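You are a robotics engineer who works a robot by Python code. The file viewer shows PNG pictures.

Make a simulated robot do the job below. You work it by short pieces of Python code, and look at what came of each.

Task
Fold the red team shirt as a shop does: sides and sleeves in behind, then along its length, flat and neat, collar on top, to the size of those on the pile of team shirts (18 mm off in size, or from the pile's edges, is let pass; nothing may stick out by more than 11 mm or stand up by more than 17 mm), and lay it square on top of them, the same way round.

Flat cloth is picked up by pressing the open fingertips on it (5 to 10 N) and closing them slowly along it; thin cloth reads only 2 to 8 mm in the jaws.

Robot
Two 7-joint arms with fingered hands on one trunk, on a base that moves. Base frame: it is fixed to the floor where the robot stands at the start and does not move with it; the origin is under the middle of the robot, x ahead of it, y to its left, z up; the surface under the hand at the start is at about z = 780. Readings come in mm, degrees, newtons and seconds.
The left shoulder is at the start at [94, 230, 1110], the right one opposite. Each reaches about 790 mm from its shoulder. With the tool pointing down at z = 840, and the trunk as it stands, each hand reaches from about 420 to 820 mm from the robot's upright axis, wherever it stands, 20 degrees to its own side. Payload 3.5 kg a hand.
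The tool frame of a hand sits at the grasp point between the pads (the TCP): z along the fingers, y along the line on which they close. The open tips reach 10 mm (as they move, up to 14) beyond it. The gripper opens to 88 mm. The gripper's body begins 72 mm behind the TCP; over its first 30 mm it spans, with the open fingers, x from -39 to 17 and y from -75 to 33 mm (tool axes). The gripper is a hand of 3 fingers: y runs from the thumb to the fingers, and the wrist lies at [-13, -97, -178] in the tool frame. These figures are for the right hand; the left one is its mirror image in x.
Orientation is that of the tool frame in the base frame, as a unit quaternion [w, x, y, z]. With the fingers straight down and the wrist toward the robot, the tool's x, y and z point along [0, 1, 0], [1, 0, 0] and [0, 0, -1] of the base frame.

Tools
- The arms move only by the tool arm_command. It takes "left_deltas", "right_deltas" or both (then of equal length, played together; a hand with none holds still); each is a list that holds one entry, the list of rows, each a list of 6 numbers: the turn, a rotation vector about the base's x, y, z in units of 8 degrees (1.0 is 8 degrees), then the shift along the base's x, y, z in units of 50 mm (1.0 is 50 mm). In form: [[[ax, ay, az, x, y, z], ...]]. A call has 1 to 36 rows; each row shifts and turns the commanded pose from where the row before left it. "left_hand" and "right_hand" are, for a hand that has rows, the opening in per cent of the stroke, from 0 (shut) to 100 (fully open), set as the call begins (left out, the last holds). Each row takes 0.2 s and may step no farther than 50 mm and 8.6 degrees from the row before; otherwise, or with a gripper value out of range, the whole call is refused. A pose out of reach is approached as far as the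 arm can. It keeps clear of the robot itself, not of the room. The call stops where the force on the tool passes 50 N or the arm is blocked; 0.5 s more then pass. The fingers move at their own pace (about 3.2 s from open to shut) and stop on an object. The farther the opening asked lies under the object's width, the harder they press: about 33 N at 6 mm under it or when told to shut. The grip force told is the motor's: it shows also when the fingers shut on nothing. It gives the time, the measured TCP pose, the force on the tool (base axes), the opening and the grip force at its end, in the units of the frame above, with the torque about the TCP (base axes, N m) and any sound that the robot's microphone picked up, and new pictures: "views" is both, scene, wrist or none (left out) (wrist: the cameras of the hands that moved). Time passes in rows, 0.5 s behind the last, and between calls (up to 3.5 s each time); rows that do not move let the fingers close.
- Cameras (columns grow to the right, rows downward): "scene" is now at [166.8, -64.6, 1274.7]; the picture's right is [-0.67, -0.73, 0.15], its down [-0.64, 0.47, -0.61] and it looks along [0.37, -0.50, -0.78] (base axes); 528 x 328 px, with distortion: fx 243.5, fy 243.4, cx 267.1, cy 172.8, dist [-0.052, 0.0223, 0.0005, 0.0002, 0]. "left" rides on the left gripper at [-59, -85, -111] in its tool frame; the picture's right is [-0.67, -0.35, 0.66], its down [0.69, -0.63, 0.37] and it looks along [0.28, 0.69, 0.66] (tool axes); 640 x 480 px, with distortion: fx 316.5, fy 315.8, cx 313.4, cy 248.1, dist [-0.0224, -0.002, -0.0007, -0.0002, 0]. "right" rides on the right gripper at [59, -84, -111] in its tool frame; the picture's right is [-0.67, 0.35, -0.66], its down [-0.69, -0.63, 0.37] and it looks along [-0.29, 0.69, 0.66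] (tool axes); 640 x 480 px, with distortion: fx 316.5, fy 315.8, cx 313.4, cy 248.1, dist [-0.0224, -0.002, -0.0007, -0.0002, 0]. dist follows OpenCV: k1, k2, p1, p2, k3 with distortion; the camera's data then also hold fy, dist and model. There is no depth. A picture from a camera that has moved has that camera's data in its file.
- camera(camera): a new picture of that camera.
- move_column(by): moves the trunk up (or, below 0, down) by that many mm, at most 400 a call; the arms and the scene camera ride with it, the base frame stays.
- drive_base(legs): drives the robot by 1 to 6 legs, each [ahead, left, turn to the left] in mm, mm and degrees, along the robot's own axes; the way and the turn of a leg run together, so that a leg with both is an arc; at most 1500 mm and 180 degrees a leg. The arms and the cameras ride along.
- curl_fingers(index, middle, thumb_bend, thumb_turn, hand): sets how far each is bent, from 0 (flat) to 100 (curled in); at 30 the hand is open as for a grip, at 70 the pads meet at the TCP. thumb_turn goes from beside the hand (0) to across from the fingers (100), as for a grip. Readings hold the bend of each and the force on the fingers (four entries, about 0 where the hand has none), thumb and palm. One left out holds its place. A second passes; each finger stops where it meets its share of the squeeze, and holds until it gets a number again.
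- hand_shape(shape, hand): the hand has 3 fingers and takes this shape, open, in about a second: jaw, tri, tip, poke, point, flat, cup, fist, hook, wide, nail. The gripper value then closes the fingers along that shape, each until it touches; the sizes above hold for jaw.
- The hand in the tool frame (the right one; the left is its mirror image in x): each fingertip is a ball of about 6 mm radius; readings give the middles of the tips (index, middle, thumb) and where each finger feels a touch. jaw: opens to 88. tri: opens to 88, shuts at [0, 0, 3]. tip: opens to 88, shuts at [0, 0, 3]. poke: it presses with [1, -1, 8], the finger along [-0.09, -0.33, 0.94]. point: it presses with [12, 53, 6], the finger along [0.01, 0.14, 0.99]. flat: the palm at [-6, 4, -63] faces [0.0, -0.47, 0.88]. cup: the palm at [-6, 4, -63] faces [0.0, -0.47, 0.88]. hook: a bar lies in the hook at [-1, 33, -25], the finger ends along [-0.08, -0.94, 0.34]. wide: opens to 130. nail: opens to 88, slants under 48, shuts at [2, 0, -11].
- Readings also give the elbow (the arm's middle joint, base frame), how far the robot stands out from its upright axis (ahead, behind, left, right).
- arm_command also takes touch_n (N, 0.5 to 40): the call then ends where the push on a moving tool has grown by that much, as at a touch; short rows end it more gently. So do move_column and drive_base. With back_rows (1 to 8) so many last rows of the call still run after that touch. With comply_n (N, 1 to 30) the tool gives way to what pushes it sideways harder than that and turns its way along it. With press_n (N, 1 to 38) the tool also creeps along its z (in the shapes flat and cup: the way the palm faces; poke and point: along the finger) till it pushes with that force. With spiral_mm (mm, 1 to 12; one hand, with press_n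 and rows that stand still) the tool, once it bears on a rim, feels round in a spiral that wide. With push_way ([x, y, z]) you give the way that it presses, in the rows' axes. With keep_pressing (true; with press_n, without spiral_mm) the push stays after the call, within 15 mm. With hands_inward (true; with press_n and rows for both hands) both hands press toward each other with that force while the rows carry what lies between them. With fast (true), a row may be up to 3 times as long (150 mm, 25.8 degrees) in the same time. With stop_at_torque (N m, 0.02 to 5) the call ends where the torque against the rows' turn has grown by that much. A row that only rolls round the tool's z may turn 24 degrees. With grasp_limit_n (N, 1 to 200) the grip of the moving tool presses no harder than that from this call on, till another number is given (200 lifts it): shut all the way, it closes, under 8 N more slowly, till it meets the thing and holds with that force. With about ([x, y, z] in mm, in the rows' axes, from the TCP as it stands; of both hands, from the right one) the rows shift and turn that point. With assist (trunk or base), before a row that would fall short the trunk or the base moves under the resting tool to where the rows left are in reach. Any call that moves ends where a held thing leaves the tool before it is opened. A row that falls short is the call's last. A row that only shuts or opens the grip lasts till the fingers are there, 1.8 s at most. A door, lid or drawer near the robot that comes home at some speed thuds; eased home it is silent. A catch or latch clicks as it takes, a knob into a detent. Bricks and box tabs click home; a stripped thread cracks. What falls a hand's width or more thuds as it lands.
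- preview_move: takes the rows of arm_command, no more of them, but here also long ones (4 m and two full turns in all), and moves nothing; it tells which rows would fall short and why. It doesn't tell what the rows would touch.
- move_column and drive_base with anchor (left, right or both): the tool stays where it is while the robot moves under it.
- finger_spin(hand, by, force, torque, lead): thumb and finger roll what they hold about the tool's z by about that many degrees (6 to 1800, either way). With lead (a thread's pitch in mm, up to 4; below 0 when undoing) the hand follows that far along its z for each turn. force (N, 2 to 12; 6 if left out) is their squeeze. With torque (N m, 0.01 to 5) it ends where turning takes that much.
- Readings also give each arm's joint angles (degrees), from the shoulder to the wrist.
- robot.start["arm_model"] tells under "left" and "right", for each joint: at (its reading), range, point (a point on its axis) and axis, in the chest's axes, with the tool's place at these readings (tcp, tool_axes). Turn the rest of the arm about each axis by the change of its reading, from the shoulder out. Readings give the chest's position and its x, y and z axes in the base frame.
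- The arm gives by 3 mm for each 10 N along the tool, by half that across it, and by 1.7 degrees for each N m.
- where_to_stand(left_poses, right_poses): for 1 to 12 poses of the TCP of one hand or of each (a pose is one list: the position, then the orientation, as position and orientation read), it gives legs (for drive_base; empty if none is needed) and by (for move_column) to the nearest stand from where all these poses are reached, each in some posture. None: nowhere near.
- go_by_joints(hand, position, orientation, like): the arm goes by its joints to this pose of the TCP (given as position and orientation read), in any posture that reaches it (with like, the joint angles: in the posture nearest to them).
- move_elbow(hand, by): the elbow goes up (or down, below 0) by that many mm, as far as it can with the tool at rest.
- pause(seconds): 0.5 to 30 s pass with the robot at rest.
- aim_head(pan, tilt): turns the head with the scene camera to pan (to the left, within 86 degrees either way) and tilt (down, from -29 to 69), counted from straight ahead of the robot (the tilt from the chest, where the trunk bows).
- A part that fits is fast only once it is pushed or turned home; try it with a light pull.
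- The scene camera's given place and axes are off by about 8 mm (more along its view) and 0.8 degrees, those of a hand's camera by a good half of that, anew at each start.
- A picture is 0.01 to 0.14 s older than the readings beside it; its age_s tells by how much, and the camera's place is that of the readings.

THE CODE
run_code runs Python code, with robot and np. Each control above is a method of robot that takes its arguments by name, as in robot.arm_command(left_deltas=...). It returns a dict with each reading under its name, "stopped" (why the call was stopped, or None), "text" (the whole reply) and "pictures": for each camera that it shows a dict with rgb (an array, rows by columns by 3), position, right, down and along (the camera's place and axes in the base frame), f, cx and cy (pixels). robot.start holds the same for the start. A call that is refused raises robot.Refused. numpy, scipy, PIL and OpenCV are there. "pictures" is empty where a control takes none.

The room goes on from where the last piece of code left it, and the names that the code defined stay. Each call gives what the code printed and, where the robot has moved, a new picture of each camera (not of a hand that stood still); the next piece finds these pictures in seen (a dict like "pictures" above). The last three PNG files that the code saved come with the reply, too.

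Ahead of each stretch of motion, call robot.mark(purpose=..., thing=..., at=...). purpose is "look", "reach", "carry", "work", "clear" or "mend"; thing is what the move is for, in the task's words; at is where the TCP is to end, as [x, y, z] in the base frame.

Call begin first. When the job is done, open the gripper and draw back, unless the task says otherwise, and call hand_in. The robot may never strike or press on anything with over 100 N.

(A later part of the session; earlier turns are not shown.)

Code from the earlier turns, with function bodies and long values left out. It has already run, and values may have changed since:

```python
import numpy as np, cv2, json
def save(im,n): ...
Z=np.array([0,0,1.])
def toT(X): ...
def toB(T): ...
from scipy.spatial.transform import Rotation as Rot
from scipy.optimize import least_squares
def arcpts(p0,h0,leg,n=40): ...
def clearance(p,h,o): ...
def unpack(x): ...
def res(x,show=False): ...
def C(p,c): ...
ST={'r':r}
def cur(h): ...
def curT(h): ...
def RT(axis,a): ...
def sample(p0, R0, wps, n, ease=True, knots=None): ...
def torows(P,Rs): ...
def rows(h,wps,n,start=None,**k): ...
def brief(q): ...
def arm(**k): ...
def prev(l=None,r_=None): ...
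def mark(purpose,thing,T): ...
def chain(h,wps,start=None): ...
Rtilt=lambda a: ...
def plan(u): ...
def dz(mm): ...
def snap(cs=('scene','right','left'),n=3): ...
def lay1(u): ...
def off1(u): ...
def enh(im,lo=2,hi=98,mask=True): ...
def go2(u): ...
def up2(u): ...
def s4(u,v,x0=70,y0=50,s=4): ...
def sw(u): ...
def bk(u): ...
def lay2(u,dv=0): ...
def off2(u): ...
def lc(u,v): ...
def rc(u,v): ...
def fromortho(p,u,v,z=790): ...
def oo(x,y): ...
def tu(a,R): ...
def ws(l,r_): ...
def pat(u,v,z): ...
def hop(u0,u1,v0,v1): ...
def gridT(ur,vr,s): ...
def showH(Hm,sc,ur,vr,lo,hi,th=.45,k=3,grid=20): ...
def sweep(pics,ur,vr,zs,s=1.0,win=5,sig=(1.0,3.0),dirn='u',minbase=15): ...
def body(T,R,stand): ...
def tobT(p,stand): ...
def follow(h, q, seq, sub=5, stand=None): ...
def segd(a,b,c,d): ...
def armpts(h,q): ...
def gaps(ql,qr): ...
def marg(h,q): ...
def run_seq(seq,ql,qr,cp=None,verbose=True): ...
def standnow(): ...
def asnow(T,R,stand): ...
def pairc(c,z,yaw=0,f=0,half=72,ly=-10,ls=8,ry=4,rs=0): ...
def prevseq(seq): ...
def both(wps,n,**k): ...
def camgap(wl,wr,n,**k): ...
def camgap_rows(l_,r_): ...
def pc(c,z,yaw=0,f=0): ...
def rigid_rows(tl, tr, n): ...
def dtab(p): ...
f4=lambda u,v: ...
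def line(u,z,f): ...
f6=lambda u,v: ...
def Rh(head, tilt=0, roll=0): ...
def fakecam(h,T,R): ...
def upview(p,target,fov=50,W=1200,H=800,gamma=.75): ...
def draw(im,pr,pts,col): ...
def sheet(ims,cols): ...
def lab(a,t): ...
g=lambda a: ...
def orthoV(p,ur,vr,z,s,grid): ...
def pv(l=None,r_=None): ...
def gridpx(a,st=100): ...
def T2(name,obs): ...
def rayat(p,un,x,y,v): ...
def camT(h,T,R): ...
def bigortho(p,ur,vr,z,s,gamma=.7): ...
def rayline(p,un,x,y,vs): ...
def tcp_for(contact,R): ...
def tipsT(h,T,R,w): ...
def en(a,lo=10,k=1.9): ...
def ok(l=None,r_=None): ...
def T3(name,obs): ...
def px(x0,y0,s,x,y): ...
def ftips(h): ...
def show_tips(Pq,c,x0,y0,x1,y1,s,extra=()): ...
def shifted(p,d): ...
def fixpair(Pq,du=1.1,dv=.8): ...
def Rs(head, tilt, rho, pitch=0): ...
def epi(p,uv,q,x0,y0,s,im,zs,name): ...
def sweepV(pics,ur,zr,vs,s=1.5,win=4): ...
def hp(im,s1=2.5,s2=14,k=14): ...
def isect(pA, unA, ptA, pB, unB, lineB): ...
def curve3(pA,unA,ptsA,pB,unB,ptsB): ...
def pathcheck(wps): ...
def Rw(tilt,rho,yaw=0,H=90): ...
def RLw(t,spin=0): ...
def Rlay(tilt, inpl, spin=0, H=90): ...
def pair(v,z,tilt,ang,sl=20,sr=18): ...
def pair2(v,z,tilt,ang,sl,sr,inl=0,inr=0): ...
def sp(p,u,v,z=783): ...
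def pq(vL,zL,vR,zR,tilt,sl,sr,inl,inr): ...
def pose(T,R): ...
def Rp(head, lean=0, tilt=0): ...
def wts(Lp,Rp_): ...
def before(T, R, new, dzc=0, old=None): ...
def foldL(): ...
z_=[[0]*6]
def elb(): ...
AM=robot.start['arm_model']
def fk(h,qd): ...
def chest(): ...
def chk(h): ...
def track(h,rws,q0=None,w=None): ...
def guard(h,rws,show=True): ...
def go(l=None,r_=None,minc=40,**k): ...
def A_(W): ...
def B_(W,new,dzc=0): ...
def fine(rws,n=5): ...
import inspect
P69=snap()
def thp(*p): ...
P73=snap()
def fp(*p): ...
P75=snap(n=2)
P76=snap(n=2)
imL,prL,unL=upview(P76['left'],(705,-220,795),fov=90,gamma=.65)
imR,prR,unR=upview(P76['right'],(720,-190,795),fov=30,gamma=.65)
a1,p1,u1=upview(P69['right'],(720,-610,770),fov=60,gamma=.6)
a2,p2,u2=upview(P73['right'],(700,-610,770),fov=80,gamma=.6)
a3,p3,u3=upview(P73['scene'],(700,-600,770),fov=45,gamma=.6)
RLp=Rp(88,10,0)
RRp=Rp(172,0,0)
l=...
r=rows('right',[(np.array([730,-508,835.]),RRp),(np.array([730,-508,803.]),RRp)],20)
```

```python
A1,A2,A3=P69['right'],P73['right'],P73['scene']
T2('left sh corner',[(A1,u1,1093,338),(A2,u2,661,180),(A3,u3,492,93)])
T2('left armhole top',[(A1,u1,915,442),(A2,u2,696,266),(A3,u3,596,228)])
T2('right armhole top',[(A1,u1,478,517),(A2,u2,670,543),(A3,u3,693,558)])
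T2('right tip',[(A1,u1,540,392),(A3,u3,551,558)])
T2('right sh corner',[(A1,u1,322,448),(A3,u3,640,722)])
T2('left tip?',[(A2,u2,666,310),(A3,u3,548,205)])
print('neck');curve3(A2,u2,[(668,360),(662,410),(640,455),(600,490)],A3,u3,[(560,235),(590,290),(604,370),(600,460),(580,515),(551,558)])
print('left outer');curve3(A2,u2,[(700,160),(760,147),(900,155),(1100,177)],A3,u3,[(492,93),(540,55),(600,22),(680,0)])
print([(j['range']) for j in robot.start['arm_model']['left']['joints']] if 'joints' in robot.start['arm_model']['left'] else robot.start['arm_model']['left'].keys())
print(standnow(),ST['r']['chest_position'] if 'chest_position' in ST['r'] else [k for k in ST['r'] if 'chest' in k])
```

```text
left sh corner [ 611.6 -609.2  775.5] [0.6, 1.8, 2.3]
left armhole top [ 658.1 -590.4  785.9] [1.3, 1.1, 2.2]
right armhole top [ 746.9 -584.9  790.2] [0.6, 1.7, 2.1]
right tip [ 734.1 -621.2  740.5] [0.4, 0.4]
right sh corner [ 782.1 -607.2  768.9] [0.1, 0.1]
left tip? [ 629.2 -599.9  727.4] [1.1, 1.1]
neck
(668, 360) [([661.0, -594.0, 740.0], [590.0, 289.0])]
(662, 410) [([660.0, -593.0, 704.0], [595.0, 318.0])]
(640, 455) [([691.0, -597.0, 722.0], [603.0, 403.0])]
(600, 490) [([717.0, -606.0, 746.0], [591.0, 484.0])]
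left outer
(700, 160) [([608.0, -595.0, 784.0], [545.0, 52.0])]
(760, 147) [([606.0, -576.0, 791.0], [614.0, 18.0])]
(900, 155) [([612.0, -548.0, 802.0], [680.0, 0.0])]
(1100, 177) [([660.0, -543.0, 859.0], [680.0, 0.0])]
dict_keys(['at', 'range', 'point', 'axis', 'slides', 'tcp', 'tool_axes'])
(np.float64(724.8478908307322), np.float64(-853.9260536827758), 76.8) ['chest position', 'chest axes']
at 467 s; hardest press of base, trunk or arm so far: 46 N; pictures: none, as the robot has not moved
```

```python
print(robot.start['arm_model']['left']['range']);print(robot.start['arm_model']['right']['range'])
print(ST['r']['chest position'],ST['r']['chest axes'])
for i in range(0,77):
    Pq=globals().get(f'P{i}')
    if isinstance(Pq,dict) and 'scene' in Pq: print(i,toT(Pq['scene']['position']).round(),end='; ')
print()
Lp=[((612,-152,790),Rp(75,0,0)),((612,-600,800),Rlay(40,0,-15))]
Rp_=[((762,-152,790),Rp(105,0,0)),((772,-600,800),Rlay(40,0,15))]
wts(Lp,Rp_);wts(Lp[:1],Rp_[:1]);wts(Lp[1:],Rp_[1:])
```

```text
[[-66.0, 170.0], [-23.0, 147.0], [-147.0, 147.0], [2.0, 144.0], [-164.0, 164.0], [-164.0, 164.0], [-172.0, 172.0]]
[[-66.0, 170.0], [-23.0, 147.0], [-147.0, 147.0], [2.0, 144.0], [-164.0, 164.0], [-164.0, 164.0], [-172.0, 172.0]]
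[509.1, -946.1, 996.9] [[0.4442, 0.8267, -0.3453], [-0.881, 0.473, -0.0008], [0.1627, 0.3046, 0.9385]]
0 [ 178.  -19. 1275.]; 1 [ 674. -605. 1274.]; 2 [ 674. -604. 1273.]; 3 [ 673. -606. 1275.]; 4 [ 674. -607. 1273.]; 5 [ 674. -607. 1275.]; 6 [ 673. -606. 1275.]; 7 [ 673. -606. 1274.]; 8 [ 764. -634. 1274.]; 9 [ 766. -633. 1276.]; 10 [ 767. -636. 1276.]; 11 [1436. -250. 1274.]; 12 [1434. -250. 1273.]; 13 [1435. -250. 1273.]; 14 [1436. -250. 1273.]; 15 [1436. -249. 1273.]; 16 [1435. -250. 1273.]; 17 [1358. -250. 1273.]; 18 [1357. -250. 1273.]; 19 [1357. -250. 1273.]; 20 [1358. -250. 1273.]; 21 [1358. -250. 1273.]; 22 [1357. -250. 1273.]; 23 [1357. -249. 1273.]; 24 [1357. -249. 1273.]; 25 [1357. -249. 1273.]; 26 [1357. -249. 1272.]; 27 [1358. -250. 1273.]; 28 [1358. -250. 1274.]; 30 [1359. -250. 1274.]; 31 [1359. -250. 1274.]; 32 [1359. -250. 1274.]; 33 [1359. -250. 1274.]; 34 [1359. -250. 1274.]; 35 [1457. -257. 1509.]; 36 [1490. -395. 1509.]; 37 [1489. -394. 1509.]; 38 [1489. -394. 1510.]; 39 [1489. -394. 1510.]; 40 [1489. -394. 1509.]; 41 [1489. -393. 1509.]; 42 [1489. -393. 1509.]; 43 [1488. -393. 1510.]; 44 [1488. -393. 1510.]; 45 [1489. -394. 1510.]; 46 [ 735. -771. 1510.]; 47 [ 721. -788. 1483.]; 48 [ 719. -928. 1483.]; 49 [ 719. -928. 1483.]; 50 [ 719. -841. 1483.]; 51 [ 719. -839. 1483.]; 52 [ 719. -840. 1483.]; 53 [ 719. -841. 1483.]; 54 [ 718. -841. 1483.]; 55 [ 719. -837. 1482.]; 56 [ 587. -619. 1137.]; 57 [ 586. -616. 1135.]; 58 [ 586. -616. 1135.]; 59 [ 586. -616. 1136.]; 60 [ 586. -618. 1137.]; 61 [ 588. -618. 1139.]; 62 [ 588. -617. 1138.]; 63 [ 778. -616. 1138.]; 65 [ 779. -617. 1139.]; 66 [ 778. -615. 1137.]; 67 [ 778. -615. 1137.]; 68 [ 778. -615. 1137.]; 69 [ 778. -615. 1137.]; 70 [ 777. -617. 1139.]; 71 [ 778. -616. 1138.]; 72 [ 777. -616. 1139.]; 73 [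 778. -616. 1139.]; 74 [ 778. -616. 1138.]; 75 [ 778. -616. 1139.]; 76 [ 778. -616. 1139.]; 
legs: None
by: None
legs: [[75.0, 75.0, 0.0]]
by: 0.0
legs: [[-75.0, 0.0, 0.0]]
by: 100.0
at 467 s; hardest press of base, trunk or arm so far: 46 N; pictures: scene
```

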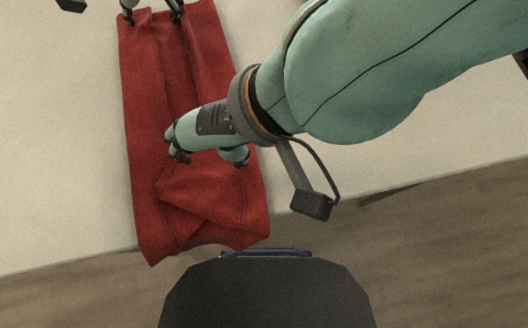

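```python
print(robot.start['chest position'],robot.start['chest axes'])
c,A=chest();print(toT(c),[toT(A[:,i]).round(3) for i in range(3)])
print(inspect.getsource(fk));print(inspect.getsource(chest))
print([k for k in ST['r'].keys()])
print(robot.start['left_joint angles'],robot.start['right_joint angles'])
print(ST['r']['text'])
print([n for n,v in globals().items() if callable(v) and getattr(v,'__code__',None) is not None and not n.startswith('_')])
```

```text
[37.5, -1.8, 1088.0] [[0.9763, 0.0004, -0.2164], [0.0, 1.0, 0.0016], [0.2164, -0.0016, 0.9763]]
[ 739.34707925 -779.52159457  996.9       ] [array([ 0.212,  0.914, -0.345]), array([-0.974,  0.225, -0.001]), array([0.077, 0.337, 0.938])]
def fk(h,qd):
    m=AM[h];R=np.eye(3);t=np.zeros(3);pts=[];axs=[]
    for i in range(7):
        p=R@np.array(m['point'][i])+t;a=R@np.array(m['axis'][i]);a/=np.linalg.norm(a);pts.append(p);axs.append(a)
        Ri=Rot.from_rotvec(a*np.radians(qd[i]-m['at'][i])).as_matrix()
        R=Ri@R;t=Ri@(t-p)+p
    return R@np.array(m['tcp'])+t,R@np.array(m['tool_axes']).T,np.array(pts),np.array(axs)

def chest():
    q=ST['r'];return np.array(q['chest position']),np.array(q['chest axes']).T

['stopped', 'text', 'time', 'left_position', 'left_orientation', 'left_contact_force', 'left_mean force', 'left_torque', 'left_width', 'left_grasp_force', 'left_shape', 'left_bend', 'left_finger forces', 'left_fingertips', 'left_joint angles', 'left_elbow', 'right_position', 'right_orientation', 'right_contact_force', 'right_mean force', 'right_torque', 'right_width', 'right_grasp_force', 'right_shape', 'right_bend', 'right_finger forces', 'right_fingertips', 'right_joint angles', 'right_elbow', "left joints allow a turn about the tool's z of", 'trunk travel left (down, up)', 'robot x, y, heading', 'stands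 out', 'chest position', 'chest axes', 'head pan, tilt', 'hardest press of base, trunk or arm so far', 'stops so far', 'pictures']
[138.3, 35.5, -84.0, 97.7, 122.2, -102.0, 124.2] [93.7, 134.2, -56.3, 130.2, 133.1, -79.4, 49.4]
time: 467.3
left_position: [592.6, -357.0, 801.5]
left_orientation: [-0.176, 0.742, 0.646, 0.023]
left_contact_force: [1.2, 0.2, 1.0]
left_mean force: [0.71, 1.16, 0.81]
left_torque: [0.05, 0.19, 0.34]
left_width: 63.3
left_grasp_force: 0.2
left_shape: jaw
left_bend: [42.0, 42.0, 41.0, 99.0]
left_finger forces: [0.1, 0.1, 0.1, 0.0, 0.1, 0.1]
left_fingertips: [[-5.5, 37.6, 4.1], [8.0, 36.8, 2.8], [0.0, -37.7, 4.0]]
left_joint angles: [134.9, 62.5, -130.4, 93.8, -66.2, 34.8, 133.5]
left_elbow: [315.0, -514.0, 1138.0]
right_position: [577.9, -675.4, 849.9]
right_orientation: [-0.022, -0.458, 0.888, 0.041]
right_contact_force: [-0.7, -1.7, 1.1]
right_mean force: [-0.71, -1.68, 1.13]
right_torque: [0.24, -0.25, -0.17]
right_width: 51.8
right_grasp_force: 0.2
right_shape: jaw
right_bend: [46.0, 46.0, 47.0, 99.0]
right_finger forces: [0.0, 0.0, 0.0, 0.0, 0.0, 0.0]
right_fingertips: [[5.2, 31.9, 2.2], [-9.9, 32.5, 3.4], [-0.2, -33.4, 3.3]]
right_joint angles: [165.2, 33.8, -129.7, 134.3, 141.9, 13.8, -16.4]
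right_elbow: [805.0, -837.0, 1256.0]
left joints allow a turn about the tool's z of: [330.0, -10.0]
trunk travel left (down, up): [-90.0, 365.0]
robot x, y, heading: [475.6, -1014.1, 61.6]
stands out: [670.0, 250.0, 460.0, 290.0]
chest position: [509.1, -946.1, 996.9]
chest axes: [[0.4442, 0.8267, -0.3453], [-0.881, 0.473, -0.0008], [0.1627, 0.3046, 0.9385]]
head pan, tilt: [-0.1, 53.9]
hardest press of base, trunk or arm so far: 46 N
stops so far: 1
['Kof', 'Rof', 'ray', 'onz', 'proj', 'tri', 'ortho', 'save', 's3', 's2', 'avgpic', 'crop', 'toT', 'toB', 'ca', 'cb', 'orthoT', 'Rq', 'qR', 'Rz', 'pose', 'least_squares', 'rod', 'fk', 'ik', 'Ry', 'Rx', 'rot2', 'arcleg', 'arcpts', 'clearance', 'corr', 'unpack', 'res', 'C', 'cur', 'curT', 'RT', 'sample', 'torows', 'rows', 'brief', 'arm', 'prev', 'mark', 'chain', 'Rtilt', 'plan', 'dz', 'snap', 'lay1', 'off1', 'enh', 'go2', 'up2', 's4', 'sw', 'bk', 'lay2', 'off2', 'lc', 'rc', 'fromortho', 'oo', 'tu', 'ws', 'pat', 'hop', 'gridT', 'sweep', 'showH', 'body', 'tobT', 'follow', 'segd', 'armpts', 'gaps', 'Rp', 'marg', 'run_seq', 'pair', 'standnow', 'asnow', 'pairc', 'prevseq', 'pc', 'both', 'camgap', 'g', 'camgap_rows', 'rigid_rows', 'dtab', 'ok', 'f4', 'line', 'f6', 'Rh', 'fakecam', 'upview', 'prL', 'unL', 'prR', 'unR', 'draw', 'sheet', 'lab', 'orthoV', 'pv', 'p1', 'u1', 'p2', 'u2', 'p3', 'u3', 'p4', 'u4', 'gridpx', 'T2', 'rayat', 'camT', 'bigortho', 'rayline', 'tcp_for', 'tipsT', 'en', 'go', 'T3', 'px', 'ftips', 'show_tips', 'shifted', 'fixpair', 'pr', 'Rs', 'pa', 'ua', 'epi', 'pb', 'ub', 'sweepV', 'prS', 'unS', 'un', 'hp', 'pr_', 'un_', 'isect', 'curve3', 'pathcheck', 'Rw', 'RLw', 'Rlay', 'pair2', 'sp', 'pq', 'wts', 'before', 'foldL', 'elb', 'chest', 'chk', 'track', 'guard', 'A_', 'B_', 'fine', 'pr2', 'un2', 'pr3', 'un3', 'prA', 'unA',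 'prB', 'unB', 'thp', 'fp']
at 467 s; hardest press of base, trunk or arm so far: 46 N; pictures: none, as the robot has not moved
```

```python
def chestm(stand,cz):
    ah=np.interp(cz,[900,997,1088,1295,1362],[115,76,37.5,-10,-15]);bw=np.interp(cz,[900,997,1088,1295,1362],[28,20.2,12.5,0,0])
    hd=np.radians(stand[2]);f=np.array([np.cos(hd),np.sin(hd),0]);lf=np.array([-np.sin(hd),np.cos(hd),0]);b=np.radians(bw)
    x=f*np.cos(b)-Z*np.sin(b);z=f*np.sin(b)+Z*np.cos(b)
    c=np.array([stand[0],stand[1],cz])+ah*f
    return toB(c),np.stack([toB(x),toB(lf),toB(z)],1)
def iks(h,T,R,stand,cz,n=14,seeds=None,show=3):
    c,A=chestm(stand,cz);p=A.T@(toB(np.array(T,float))-c);Rc=A.T@R;rg=np.array(AM[h]['range']);rs=np.random.RandomState(1);out=[]
    mid=rg.mean(1);half=(rg[:,1]-rg[:,0])/2
    for s in (seeds if seeds is not None else [mid+half*rs.uniform(-.8,.8,7) for _ in range(n)]):
        def f(qd):
            pc,Rk,_,_=fk(h,qd);return np.r_[(pc-p)/2,np.degrees(Rot.from_matrix(Rk@Rc.T).as_rotvec()),.3*((qd-mid)/half)**3]
        s=least_squares(f,np.clip(s,rg[:,0]+1,rg[:,1]-1),bounds=(rg[:,0],rg[:,1]),max_nfev=60)
        e=np.linalg.norm(s.fun[:6]);m=min((s.x-rg[:,0]).min(),(rg[:,1]-s.x).min())
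        P=np.array([toT(c+A@x) for x in fk(h,s.x)[2]])
        if not any(np.abs(s.x-o[2]).max()<12 for o in out): out.append((e,m,s.x,P[3]))
    out.sort(key=lambda o:(o[0]>.5,-o[1] if o[0]<=.5 else o[0]))
    for o in out[:show]: print('  ',h,'err',round(o[0],1),'marg',round(o[1]),o[2].round(),'elbow',o[3].round())
    return out
for cz in (997,1088):
  for ln in (0,10):
    print(cz,ln)
    iks('left',(612,-152,790),Rp(75,ln,0),(690,-850,90),cz,n=8)
    iks('right',(762,-152,790),Rp(105,ln,0),(690,-850,90),cz,n=8)
```

```text
997 0
   left err 0.0 marg 64 [ 91.  42. -59.  80.  77. -80.  66.] elbow [ 359. -431.  946.]
   left err 0.0 marg 54 [ 79.  31. -35.  79.  67. -95.  60.] elbow [ 388. -442.  879.]
   left err 0.0 marg 36 [ 118.   46. -105.   80. -117.   49. -136.] elbow [ 377. -427. 1065.]
   right err 0.0 marg 64 [ 91.  42. -59.  80.  76. -80.  66.] elbow [1015. -430.  945.]
   right err 0.0 marg 54 [ 80.  31. -35.  79.  67. -95.  60.] elbow [ 986. -442.  880.]
   right err 0.0 marg 37 [ 118.   46. -105.   80. -117.   49. -135.] elbow [ 997. -427. 1065.]
997 10
   left err 0.0 marg 56 [ 75.  33. -36.  88.  55. -89.  61.] elbow [ 373. -455.  860.]
   left err 0.0 marg 55 [ 91.  47. -65.  89.  63. -72.  75.] elbow [ 340. -437.  952.]
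   left err 0.0 marg 25 [ 117.   49. -105.   89. -139.   49. -117.] elbow [ 364. -431. 1063.]
   right err 0.0 marg 56 [ 75.  33. -37.  88.  55. -88.  62.] elbow [1003. -454.  863.]
   right err 0.0 marg 56 [ 84.  42. -54.  88.  61. -79.  70.] elbow [1028. -442.  915.]
   right err 0.0 marg 56 [ 91.  46. -66.  88.  63. -72.  75.] elbow [1035. -436.  953.]
1088 0
   left err 0.0 marg 54 [ 83.  31. -71.  59.  72. -58.  54.] elbow [ 400. -465. 1019.]
   left err 0.0 marg 50 [ 75.  27. -52.  58.  63. -67.  49.] elbow [ 408. -476.  980.]
   left err 0.0 marg 45 [ 71.  22. -40.  58.  56. -73.  45.] elbow [ 421. -485.  957.]
   right err 0.0 marg 54 [ 84.  31. -72.  58.  73. -57.  55.] elbow [ 974. -464. 1022.]
   right err 0.0 marg 50 [ 76.  27. -52.  58.  63. -67.  50.] elbow [ 967. -475.  982.]
   right err 0.0 marg 45 [ 71.  22. -39.  58.  56. -73.  45.] elbow [ 953. -485.  957.]
1088 10
   left err 0.0 marg 54 [ 73.  31. -57.  69.  50. -60.  60.] elbow [ 383. -484.  973.]
   left err 0.0 marg 50 [ 67.  27. -45.  68.  45. -65.  53.] elbow [ 395. -496.  944.]
   left err 0.0 marg 24 [ 57.   1.  -2.  68.  22. -74.  23.] elbow [ 491. -538.  882.]
   right err 0.0 marg 54 [ 72.  31. -56.  68.  49. -61.  59.] elbow [ 991. -485.  971.]
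   right err 0.0 marg 48 [ 67.  25. -43.  68.  44. -65.  52.] elbow [ 977. -497.  941.]
   right err 0.0 marg 24 [  99.   34. -108.   68. -140.   37. -112.] elbow [ 970. -454. 1091.]
at 467 s; hardest press of base, trunk or arm so far: 46 N; pictures: none, as the robot has not moved
```

```python
RRp=Rp(172,0,0)
mark('work','sleeves of the red shirt',(730,-510,795))
l=rows('left',[(curT('left')+np.array([-6,0,30]),cur('left')[1]),(curT('left')+np.array([-25,-30,110]),cur('left')[1])],7)
r=rows('right',[(np.array([730,-510,825.]),RRp),(np.array([730,-510,800.]),RRp)],7)
q=go(l,r)
q=arm(right_deltas=[dz(-3)]+z_*4,press_n=5)
print([t.round() for t in ftips('right')])
```

```text
left elbow clearance 223 end elbow [ 393. -460. 1183.] q [ 151.   72. -132.  100.  -67.   51.  128.]
right elbow clearance 250 end elbow [ 982. -551. 1218.] q [ 156.   29. -127.  129.  136.    7.  -20.]
t 469.2 stopped None {"left joints allow a turn about the tool's z of": [330.0, -20.0], "right joints allow a turn about the tool's z of": [20.0, -100.0], 'hardest press of base, trunk or arm so far': '46 N', 'stops so far': 1}
left T [ 640.7 -219.2  911.7] zT [-0.26  0.23 -0.94] yT [ 0.96  0.15 -0.23] F_T [ 0.3  2.4 -1.4] w 63.3 g 0.0 ff [0.0, 0.1, 0.0, 0.1, 0.1, 0.0] q [ 146.   75. -124.  100.  -74.   55.  130.]
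right T [ 730.4 -510.1  800.5] zT [ 0.  0. -1.] yT [-0.99  0.14 -0.  ] F_T [-1.2 -0.6  1.4] w 51.8 g 0.1 ff [0.1, 0.0, 0.1, 0.1, 0.0, 0.0] q [ 156.   29. -127.  129.  135.    8.  -19.]
elbows L [ 387. -458. 1170.] R [ 983. -556. 1220.]
t 470.5 stopped None {'left_mean force': [0.91, 2.12, -1.3], 'right_mean force': [-1.67, -1.33, 2.98], "right joints allow a turn about the tool's z of": [20.0, -100.0], 'hardest press of base, trunk or arm so far': '46 N', 'stops so far': 1}
left T [ 640.5 -219.   911.4] zT [-0.26  0.23 -0.94] yT [ 0.96  0.15 -0.23] F_T [ 0.3  2.3 -1.3] w 63.3 g 0.1 ff [0.0, 0.0, 0.0, 0.0, 0.1, 0.0] q [ 146.   75. -124.  100.  -74.   55.  130.]
right T [ 730.  -509.9  796.4] zT [ 0.  0. -1.] yT [-0.99  0.14 -0.  ] F_T [-1.6 -1.3  3. ] w 51.8 g 0.0 ff [0.0, 0.1, 0.1, 0.0, 0.0, 0.1] q [ 156.   28. -128.  129.  135.    8.  -20.]
[array([ 698., -511.,  794.]), array([ 699., -497.,  794.]), array([ 763., -514.,  793.])]
at 471 s; hardest press of base, trunk or arm so far: 46 N; pictures: scene, right, left
```

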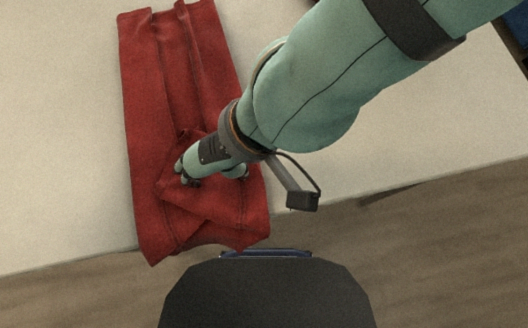

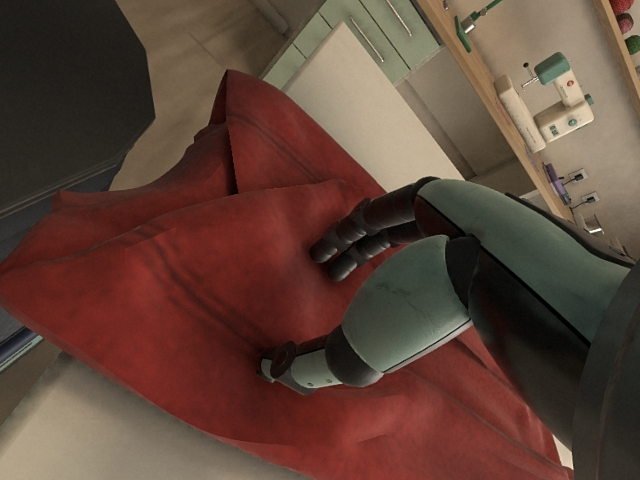

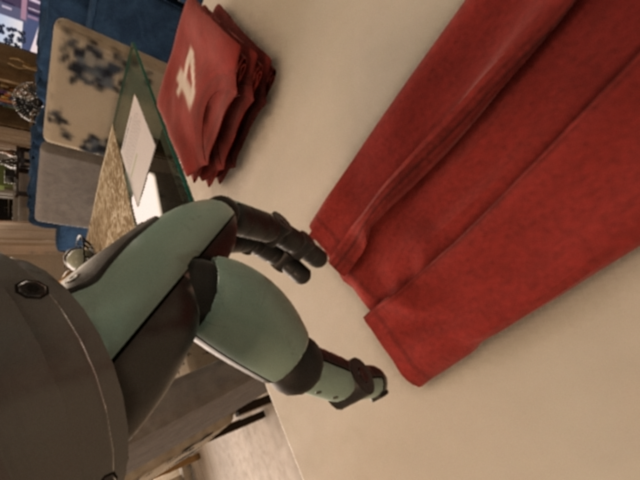

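```python
P77=snap(n=2)
mark('reach','hem of the red shirt',(762,-152,790))
q=go(None,rows('right',[(curT('right')+np.array([0,0,30]),cur('right')[1])],3))
q=robot.move_column(by=90);ST['r']=q;brief(q);elb()
print(q['chest position'],q['trunk travel left (down, up)'])
legs=pathcheck([(690,-870,90)])
```

```text
right elbow clearance 255 end elbow [ 999. -564. 1230.] q [ 157.   33. -124.  130.  137.    1.  -17.]
t 471.7 stopped None {"right joints allow a turn about the tool's z of": [20.0, -90.0], 'hardest press of base, trunk or arm so far': '46 N', 'stops so far': 1}
left T [ 640.5 -218.9  911.3] zT [-0.26  0.23 -0.94] yT [ 0.96  0.15 -0.23] F_T [ 0.3  1.7 -0.8] w 63.3 g 0.1 ff [0.1, 0.0, 0.0, 0.0, 0.0, 0.1] q [ 146.   75. -124.  100.  -74.   55.  130.]
right T [ 730.6 -510.   826.3] zT [ 0.  0. -1.] yT [-0.99  0.14 -0.  ] F_T [-1.1 -0.8  1.7] w 52.4 g 0.0 ff [0.1, 0.1, 0.1, 0.0, 0.0, 0.1] q [ 158.   33. -124.  130.  136.    1.  -16.]
elbows L [ 387. -458. 1170.] R [1003. -567. 1230.]
t 473.3 stopped None {'hardest press of base, trunk or arm so far': '46 N', 'stops so far': 1}
left T [ 640.7 -217.6  999.5] zT [-0.26  0.23 -0.94] yT [ 0.96  0.15 -0.23] F_T [-0.4 -1.1 -0.4] w 63.3 g 0.1 ff [0.0, 0.0, 0.0, 0.0, 0.0, 0.0] q [113.  70. -94.  89. -88.  67. 127.]
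right T [ 731.2 -508.8  914.8] zT [-0.  0. -1.] yT [-0.99  0.14  0.  ] F_T [-1.  -0.8  0.5] w 52.4 g 0.0 ff [0.0, 0.1, 0.1, 0.0, 0.1, 0.0] q [ 123.   40. -104.  122.  102.  -25.   16.]
elbows L [ 382. -461. 1213.] R [1074. -561. 1238.]
[489.0, -983.4, 1099.3] [-180.0, 274.0]
[-20.  33.  13.] clear 6
at 473 s; hardest press of base, trunk or arm so far: 46 N; pictures: scene, right, left
```

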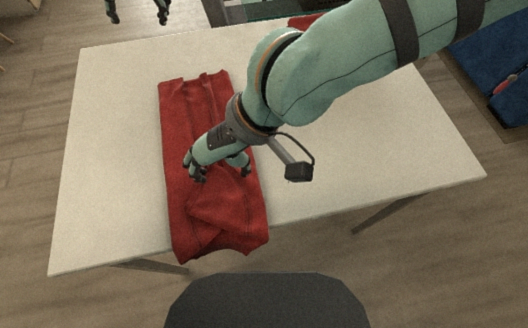

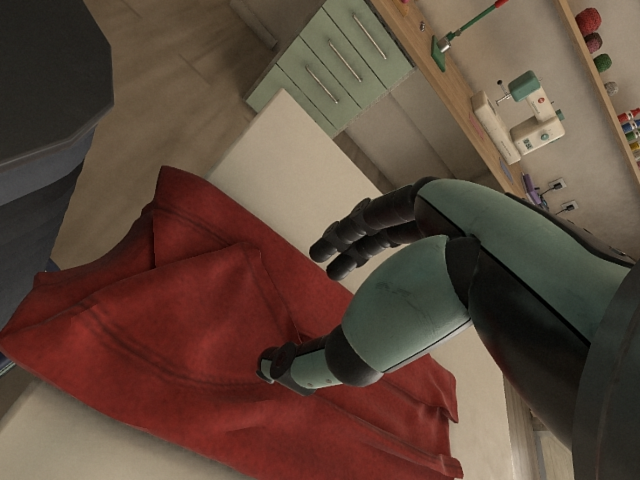

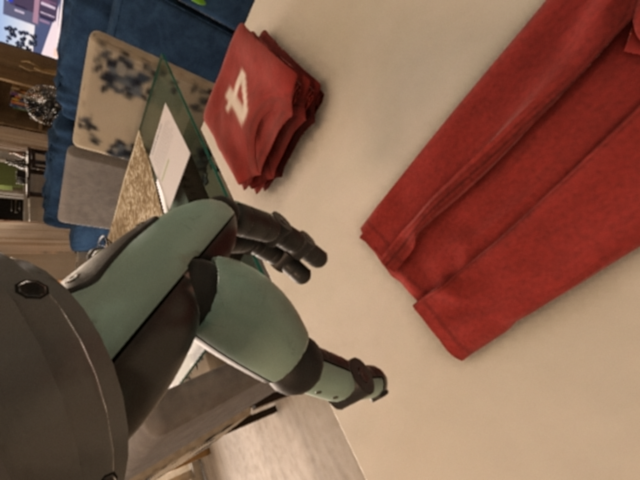

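```python
P78=snap(n=2)
s0=standnow();edge=[(u,-578) for u in range(367,1306,20)]
print([round(min(clearance(pp,hh,o) for o in edge)) for pp,hh in arcpts(np.array(s0[:2]),s0[2],legs[0])])
b1,q1,w1=upview(P78['left'],(690,-170,790),fov=50,gamma=.65)
b2,q2,w2=upview(P78['right'],(690,-170,790),fov=32,gamma=.65)
b3,q3,w3=upview(P77['left'],(690,-170,790),fov=65,gamma=.65)
save(b1,'a.png');save(b2,'b.png');save(b3,'c.png')
```

```text
[6, 7, 9, 10, 11, 12, 13, 14, 15, 17, 18, 19, 20, 22, 23, 24, 25, 27, 28, 29, 30, 32, 33, 34, 36, 37, 39, 40, 41, 43, 44, 45, 47, 48, 50, 51, 53, 54, 56, 57]
at 473 s; hardest press of base, trunk or arm so far: 46 N; pictures: a.png, b.png, c.png
```

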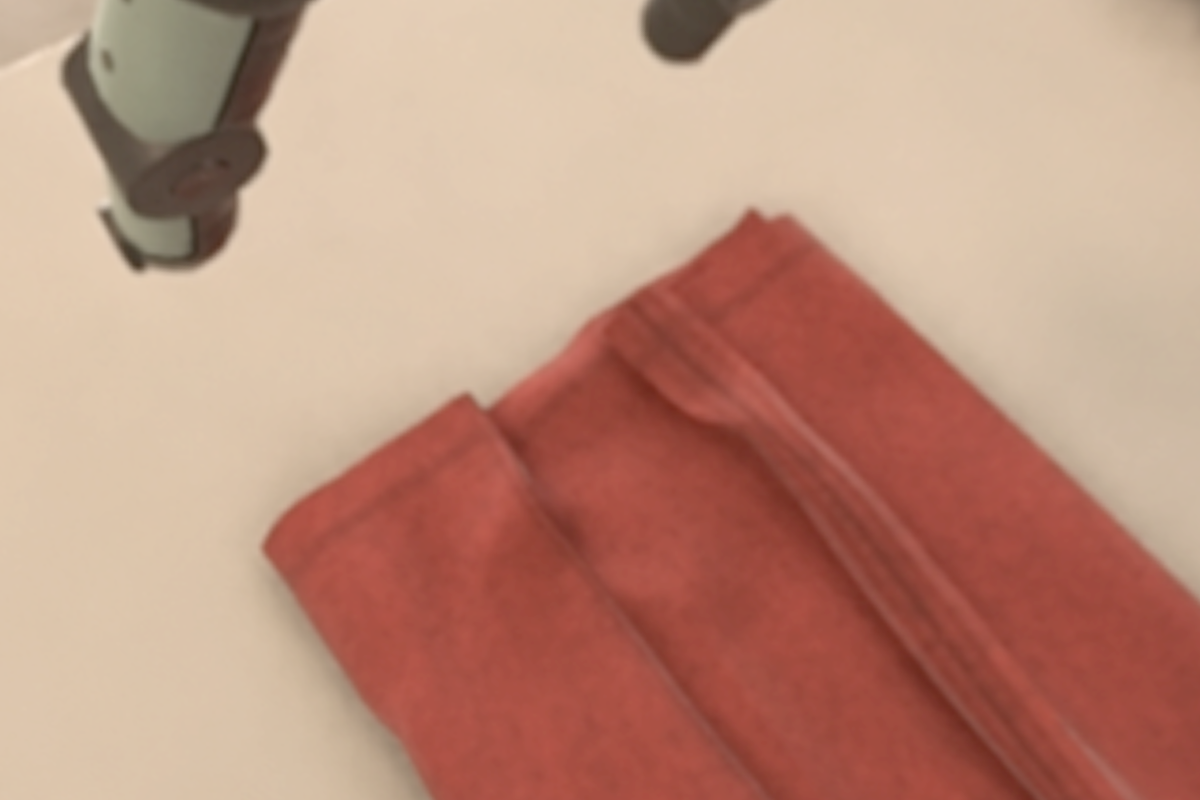

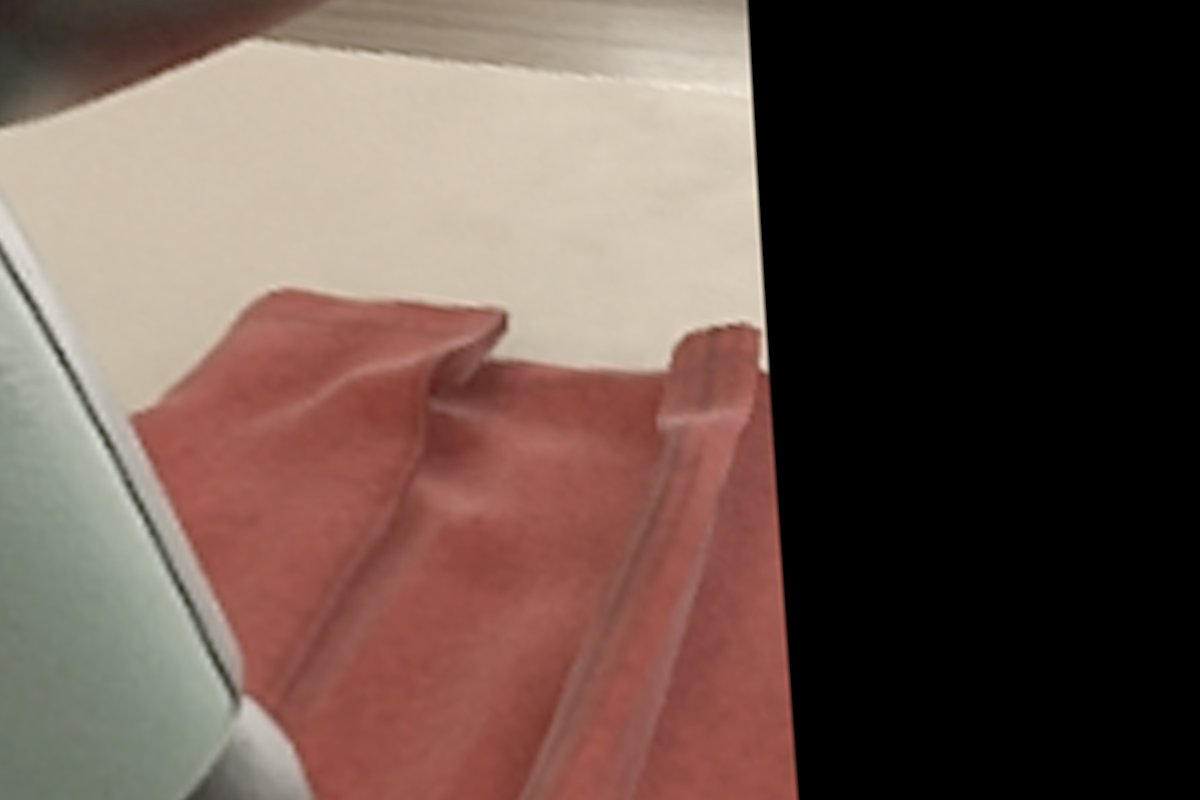

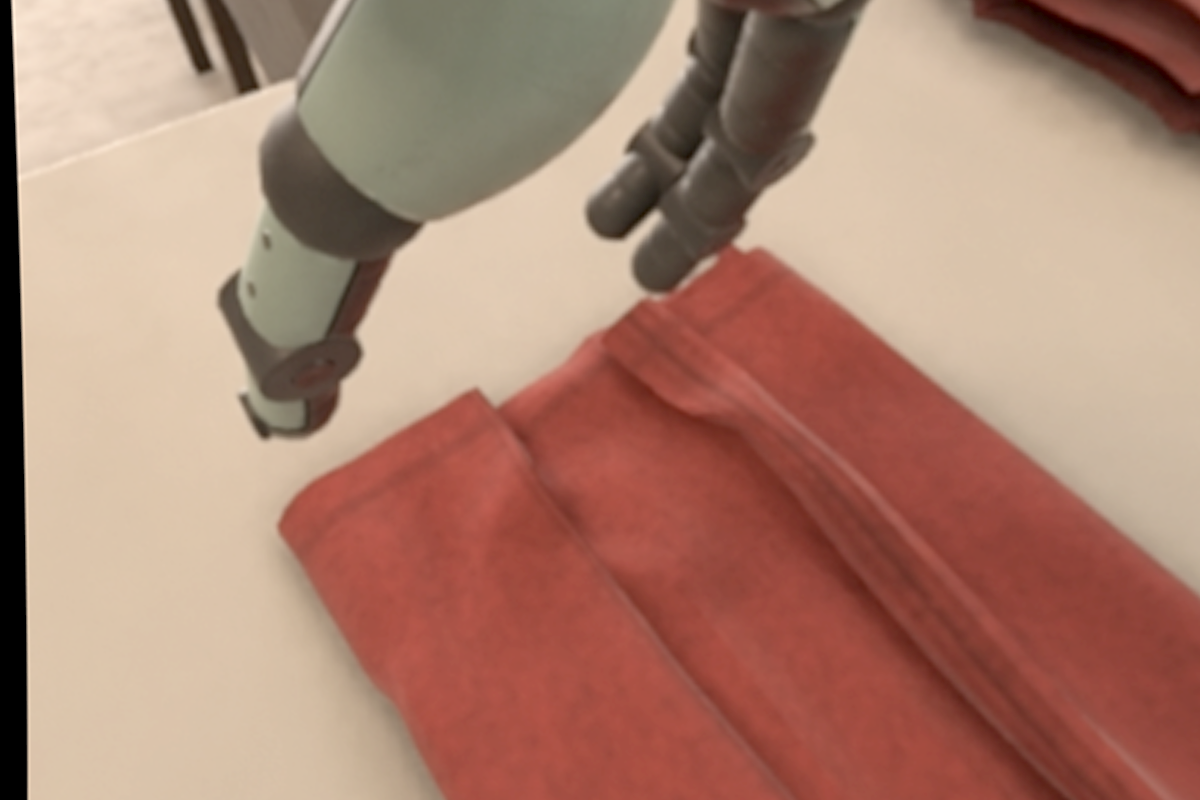

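```python
B1,B2,B3=P78['left'],P78['right'],P77['left']
T2('L flap inner corner',[(B1,w1,468,393),(B2,w2,506,311),(B3,w3,476,389)])
T2('L outer corner',[(B1,w1,263,547),(B3,w3,279,528)])
T2('R outer corner',[(B1,w1,790,216),(B3,w3,762,250)])
T2('R under corner',[(B1,w1,752,208),(B3,w3,733,246)])
T2('R seam end',[(B1,w1,632,302),(B2,w2,716,330),(B3,w3,632,312)])
print('hem L');curve3(B2,w2,[(262,297),(290,289),(350,298),(430,304)],B1,w1,[(263,547),(275,520),(330,485),(400,440),(468,393)])
print('hem mid');curve3(B2,w2,[(510,361),(580,367),(650,373)],B1,w1,[(490,410),(530,380),(570,348),(600,318)])
print('ridge');curve3(B2,w2,[(676,450),(640,540),(590,660),(545,760)],B1,w1,[(632,302),(690,365),(745,412),(800,475),(880,570),(960,675),(1050,780)])
q=robot.drive_base(legs=legs);ST['r']=q;brief(q);print(standnow());elb()
```

```text
L flap inner corner [ 658.5 -149.5  797.7] [1.1, 2.0, 1.1]
L outer corner [ 588.1 -155.   787.2] [0.3, 0.3]
R outer corner [ 772.1 -151.2  795.6] [1.0, 1.0]
R under corner [ 766.4 -141.2  792.7] [0.2, 0.2]
R seam end [ 712.6 -154.1  803.1] [0.9, 0.9, 0.4]
hem L
(262, 297) [([598.0, -154.0, 797.0], [286.0, 513.0])]
(290, 289) [([607.0, -156.0, 801.0], [314.0, 495.0])]
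(350, 298) [([622.0, -154.0, 800.0], [361.0, 465.0])]
(430, 304) [([642.0, -153.0, 800.0], [424.0, 424.0])]
hem mid
(510, 361) [([663.0, -154.0, 788.0], [491.0, 410.0])]
(580, 367) [([680.0, -152.0, 788.0], [535.0, 376.0])]
(650, 373) [([696.0, -148.0, 787.0], [576.0, 342.0])]
ridge
(676, 450) [([718.0, -208.0, 802.0], [760.0, 429.0])]
(640, 540) [([719.0, -241.0, 800.0], [839.0, 521.0])]
(590, 660) [([720.0, -278.0, 797.0], [929.0, 635.0])]
(545, 760) [([720.0, -306.0, 795.0], [1004.0, 726.0])]
t 475.0 stopped None {'hardest press of base, trunk or arm so far': '46 N', 'stops so far': 1}
left T [ 461.5 -271.7 1001.9] zT [-0.31  0.16 -0.94] yT [ 0.9   0.37 -0.23] F_T [ 1.   1.2 -0.1] w 63.3 g 0.1 ff [0.1, 0.0, 0.0, 0.0, 0.0, 0.1] q [113.  70. -94.  89. -88.  67. 127.]
right T [ 616.  -534.1  916.5] zT [ 0.    0.01 -1.  ] yT [-1.   -0.09 -0.  ] F_T [-1.1 -1.1  0.8] w 52.4 g 0.0 ff [0.0, 0.0, 0.0, 0.0, 0.0, 0.0] q [ 123.   40. -104.  122.  102.  -25.   16.]
(np.float64(686.1776443794085), np.float64(-872.9297911939573), 90.3)
elbows L [ 266. -566. 1214.] R [ 962. -506. 1240.]
at 475 s; hardest press of base, trunk or arm so far: 46 N; pictures: scene, right, left
```

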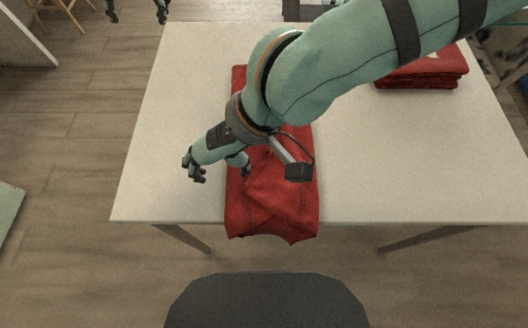

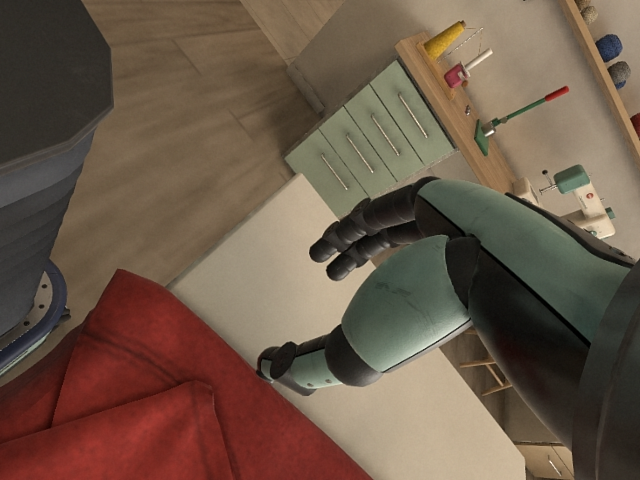

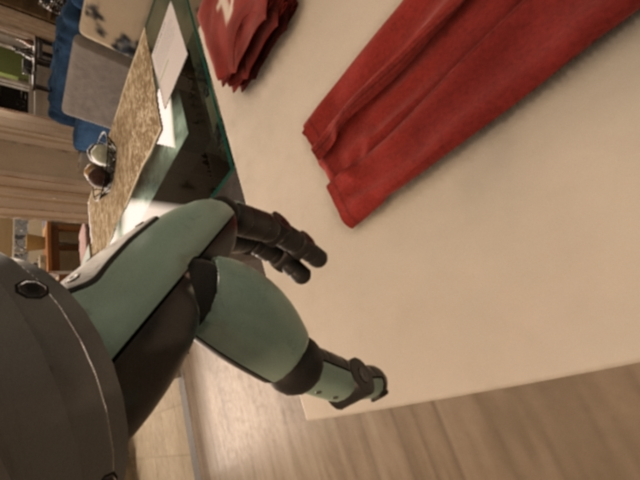

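```python
RLh=Rp(72,5,0);RRq=Rp(92,3,0)
l=rows('left',[(np.array([560,-200,900.]),RLh)],20)
r=rows('right',[(np.array([700,-330,895.]),Rp(125,3,0)),(np.array([718,-207,840.]),RRq),(np.array([718,-207,797.]),RRq)],20)
print(ok(l,None));guard('left',l);print(ok(None,r));guard('right',r);print(camgap_rows(l,r))
o=iks('left',(560,-200,900),RLh,standnow(),1099,n=8)
q0=np.array(ST['r']['left_joint angles']);c,A=chest()
for k in range(min(2,len(o))):
    q1=o[k][2]
    for t in np.linspace(0,1,7):
        p,R_,pts,_=fk('left',q0+(q1-q0)*t);print(toT(c+A@p).round(),toT(c+A@(p+R_@[-59,-85,-111])).round(),toT(c+A@pts[3]).round())
```

```text
NOT OK left hand would fall short: row 19 (row 19: joint 5, 7 at its end (1 is at the shoulder); short by 6.0 mm and 2.0 degrees; another posture of the arm reaches the last pose; with assist the robot looks for a place from which the rows are in reach)
False
left elbow clearance 127 end elbow [ 353. -523.  976.] q [  67.   33.  -30.   82. -164.   89.  172.]
True
right elbow clearance 197 end elbow [ 919. -475. 1120.] q [ 104.   27. -112.   69.   74.  -49.  101.]
[349. 344. 336. 326. 314. 301. 286. 270. 252. 233. 213. 192. 170. 149.
 131. 118. 109. 108. 118. 123.]
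   left err 0.0 marg 63 [ 77.  44. -53.  81.  72. -74.  55.] elbow [ 324. -513. 1037.]
   left err 0.0 marg 59 [ 69.  36. -36.  81.  66. -85.  50.] elbow [ 346. -519.  989.]
   left err 0.0 marg 35 [ 109.   49. -107.   81. -117.   40. -137.] elbow [ 343. -504. 1176.]
[ 460. -274. 1005.] [ 435. -378. 1112.] [ 261. -565. 1213.]
[ 570. -253. 1031.] [ 486. -361. 1097.] [ 273. -547. 1190.]
[ 633. -220. 1081.] [ 539. -339. 1092.] [ 284. -532. 1165.]
[ 636. -172. 1108.] [ 576. -311. 1091.] [ 294. -521. 1136.]
[ 602. -134. 1077.] [ 591. -285. 1076.] [ 305. -513. 1105.]
[ 571. -138.  993.] [ 593. -280. 1041.] [ 315. -510. 1072.]
[ 562. -199.  902.] [ 591. -308. 1004.] [ 325. -512. 1038.]
[ 460. -274. 1005.] [ 435. -378. 1112.] [ 261. -565. 1213.]
[ 586. -249. 1038.] [ 497. -357. 1096.] [ 277. -542. 1185.]
[ 655. -216. 1101.] [ 560. -334. 1095.] [ 292. -524. 1152.]
[ 653. -167. 1136.] [ 599. -305. 1100.] [ 306. -512. 1115.]
[ 609. -127. 1098.] [ 610. -278. 1086.] [ 320. -507. 1074.]
[ 572. -134. 1002.] [ 604. -276. 1046.] [ 334. -509. 1032.]
[ 562. -199.  902.] [ 591. -308. 1004.] [ 347. -518.  990.]
at 475 s; hardest press of base, trunk or arm so far: 46 N; pictures: scene
```

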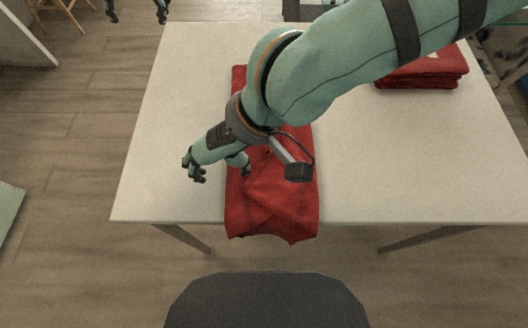

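```python
mark('reach','hem of the red shirt',(610,-152,790))
ps=pose((565,-195,895),RLh)
q=robot.go_by_joints(hand='left',position=ps[:3],orientation=ps[3:],like=[77,44,-53,81,72,-74,55]);ST['r']=q;brief(q);elb()
mark('work','right side seam of the red shirt',(718,-207,790))
r=rows('right',[(np.array([700,-330,895.]),Rp(125,3,0)),(np.array([718,-209,840.]),RRq),(np.array([718,-207,797.]),RRq)],18)
print(camgap_rows(z_*18,r).min())
q=go(None,r,right_hand=70)
q=arm(right_deltas=[dz(-4)]+z_*4,press_n=6)
print([t.round() for t in ftips('right')])
```

```text
t 478.7 stopped None {'hardest press of base, trunk or arm so far': '46 N', 'stops so far': 1}
left T [ 564.9 -194.4  895.3] zT [ 0.    0.09 -1.  ] yT [0.3  0.95 0.08] F_T [0.8 0.9 1. ] w 63.3 g 0.0 ff [0.0, 0.1, 0.0, 0.1, 0.0, 0.1] q [ 77.  43. -52.  81.  71. -74.  55.]
right T [ 617.4 -533.3  916.5] zT [-0.    0.01 -1.  ] yT [-1.   -0.09  0.  ] F_T [ 0.9 -1.   0.6] w 52.4 g 0.1 ff [0.0, 0.0, 0.1, 0.0, 0.0, 0.0] q [ 124.   41. -104.  122.  102.  -25.   16.]
elbows L [ 330. -512. 1036.] R [ 962. -506. 1240.]
83.0
right elbow clearance 197 end elbow [ 919. -474. 1120.] q [ 104.   26. -112.   69.   74.  -50.  101.]
t 483.5 stopped None {"right joints allow a turn about the tool's z of": [60.0, -30.0], 'hardest press of base, trunk or arm so far': '46 N', 'stops so far': 1}
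left T [ 564.9 -194.3  895.3] zT [ 0.    0.09 -1.  ] yT [0.3  0.95 0.08] F_T [-0.3  0.2  1.4] w 63.3 g 0.1 ff [0.1, 0.0, 0.0, 0.0, 0.0, 0.0] q [ 77.  43. -52.  81.  71. -74.  55.]
right T [ 717.  -207.8  796.4] zT [ 0.    0.06 -1.  ] yT [-0.04  1.    0.06] F_T [-1.1 -1.1  1.5] w 60.5 g 0.2 ff [0.0, 0.0, 0.0, 0.1, 0.0, 0.0] q [ 104.   27. -112.   69.   73.  -50.  102.]
elbows L [ 330. -512. 1036.] R [ 924. -475. 1120.]
t 484.9 stopped None {'left_mean force': [-0.17, 0.32, 1.33], 'right_mean force': [-1.37, -1.5, 4.4], "right joints allow a turn about the tool's z of": [60.0, -30.0], 'hardest press of base, trunk or arm so far': '46 N', 'stops so far': 1}
left T [ 564.8 -194.6  895.6] zT [ 0.    0.09 -1.  ] yT [0.3  0.95 0.08] F_T [-0.3  0.2  1.3] w 63.3 g 0.0 ff [0.0, 0.0, 0.1, 0.0, 0.0, 0.0] q [ 77.  43. -52.  81.  71. -74.  55.]
right T [ 716.4 -207.2  792.7] zT [ 0.    0.05 -1.  ] yT [-0.04  1.    0.05] F_T [-0.6 -1.7  6.1] w 60.8 g 0.0 ff [0.0, 0.0, 0.0, 0.0, 0.0, 0.1] q [ 104.   26. -112.   68.   74.  -50.  101.]
[array([ 710., -172.,  792.]), array([ 724., -170.,  791.]), array([ 718., -244.,  790.])]
at 485 s; hardest press of base, trunk or arm so far: 46 N; pictures: scene, right, left
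```

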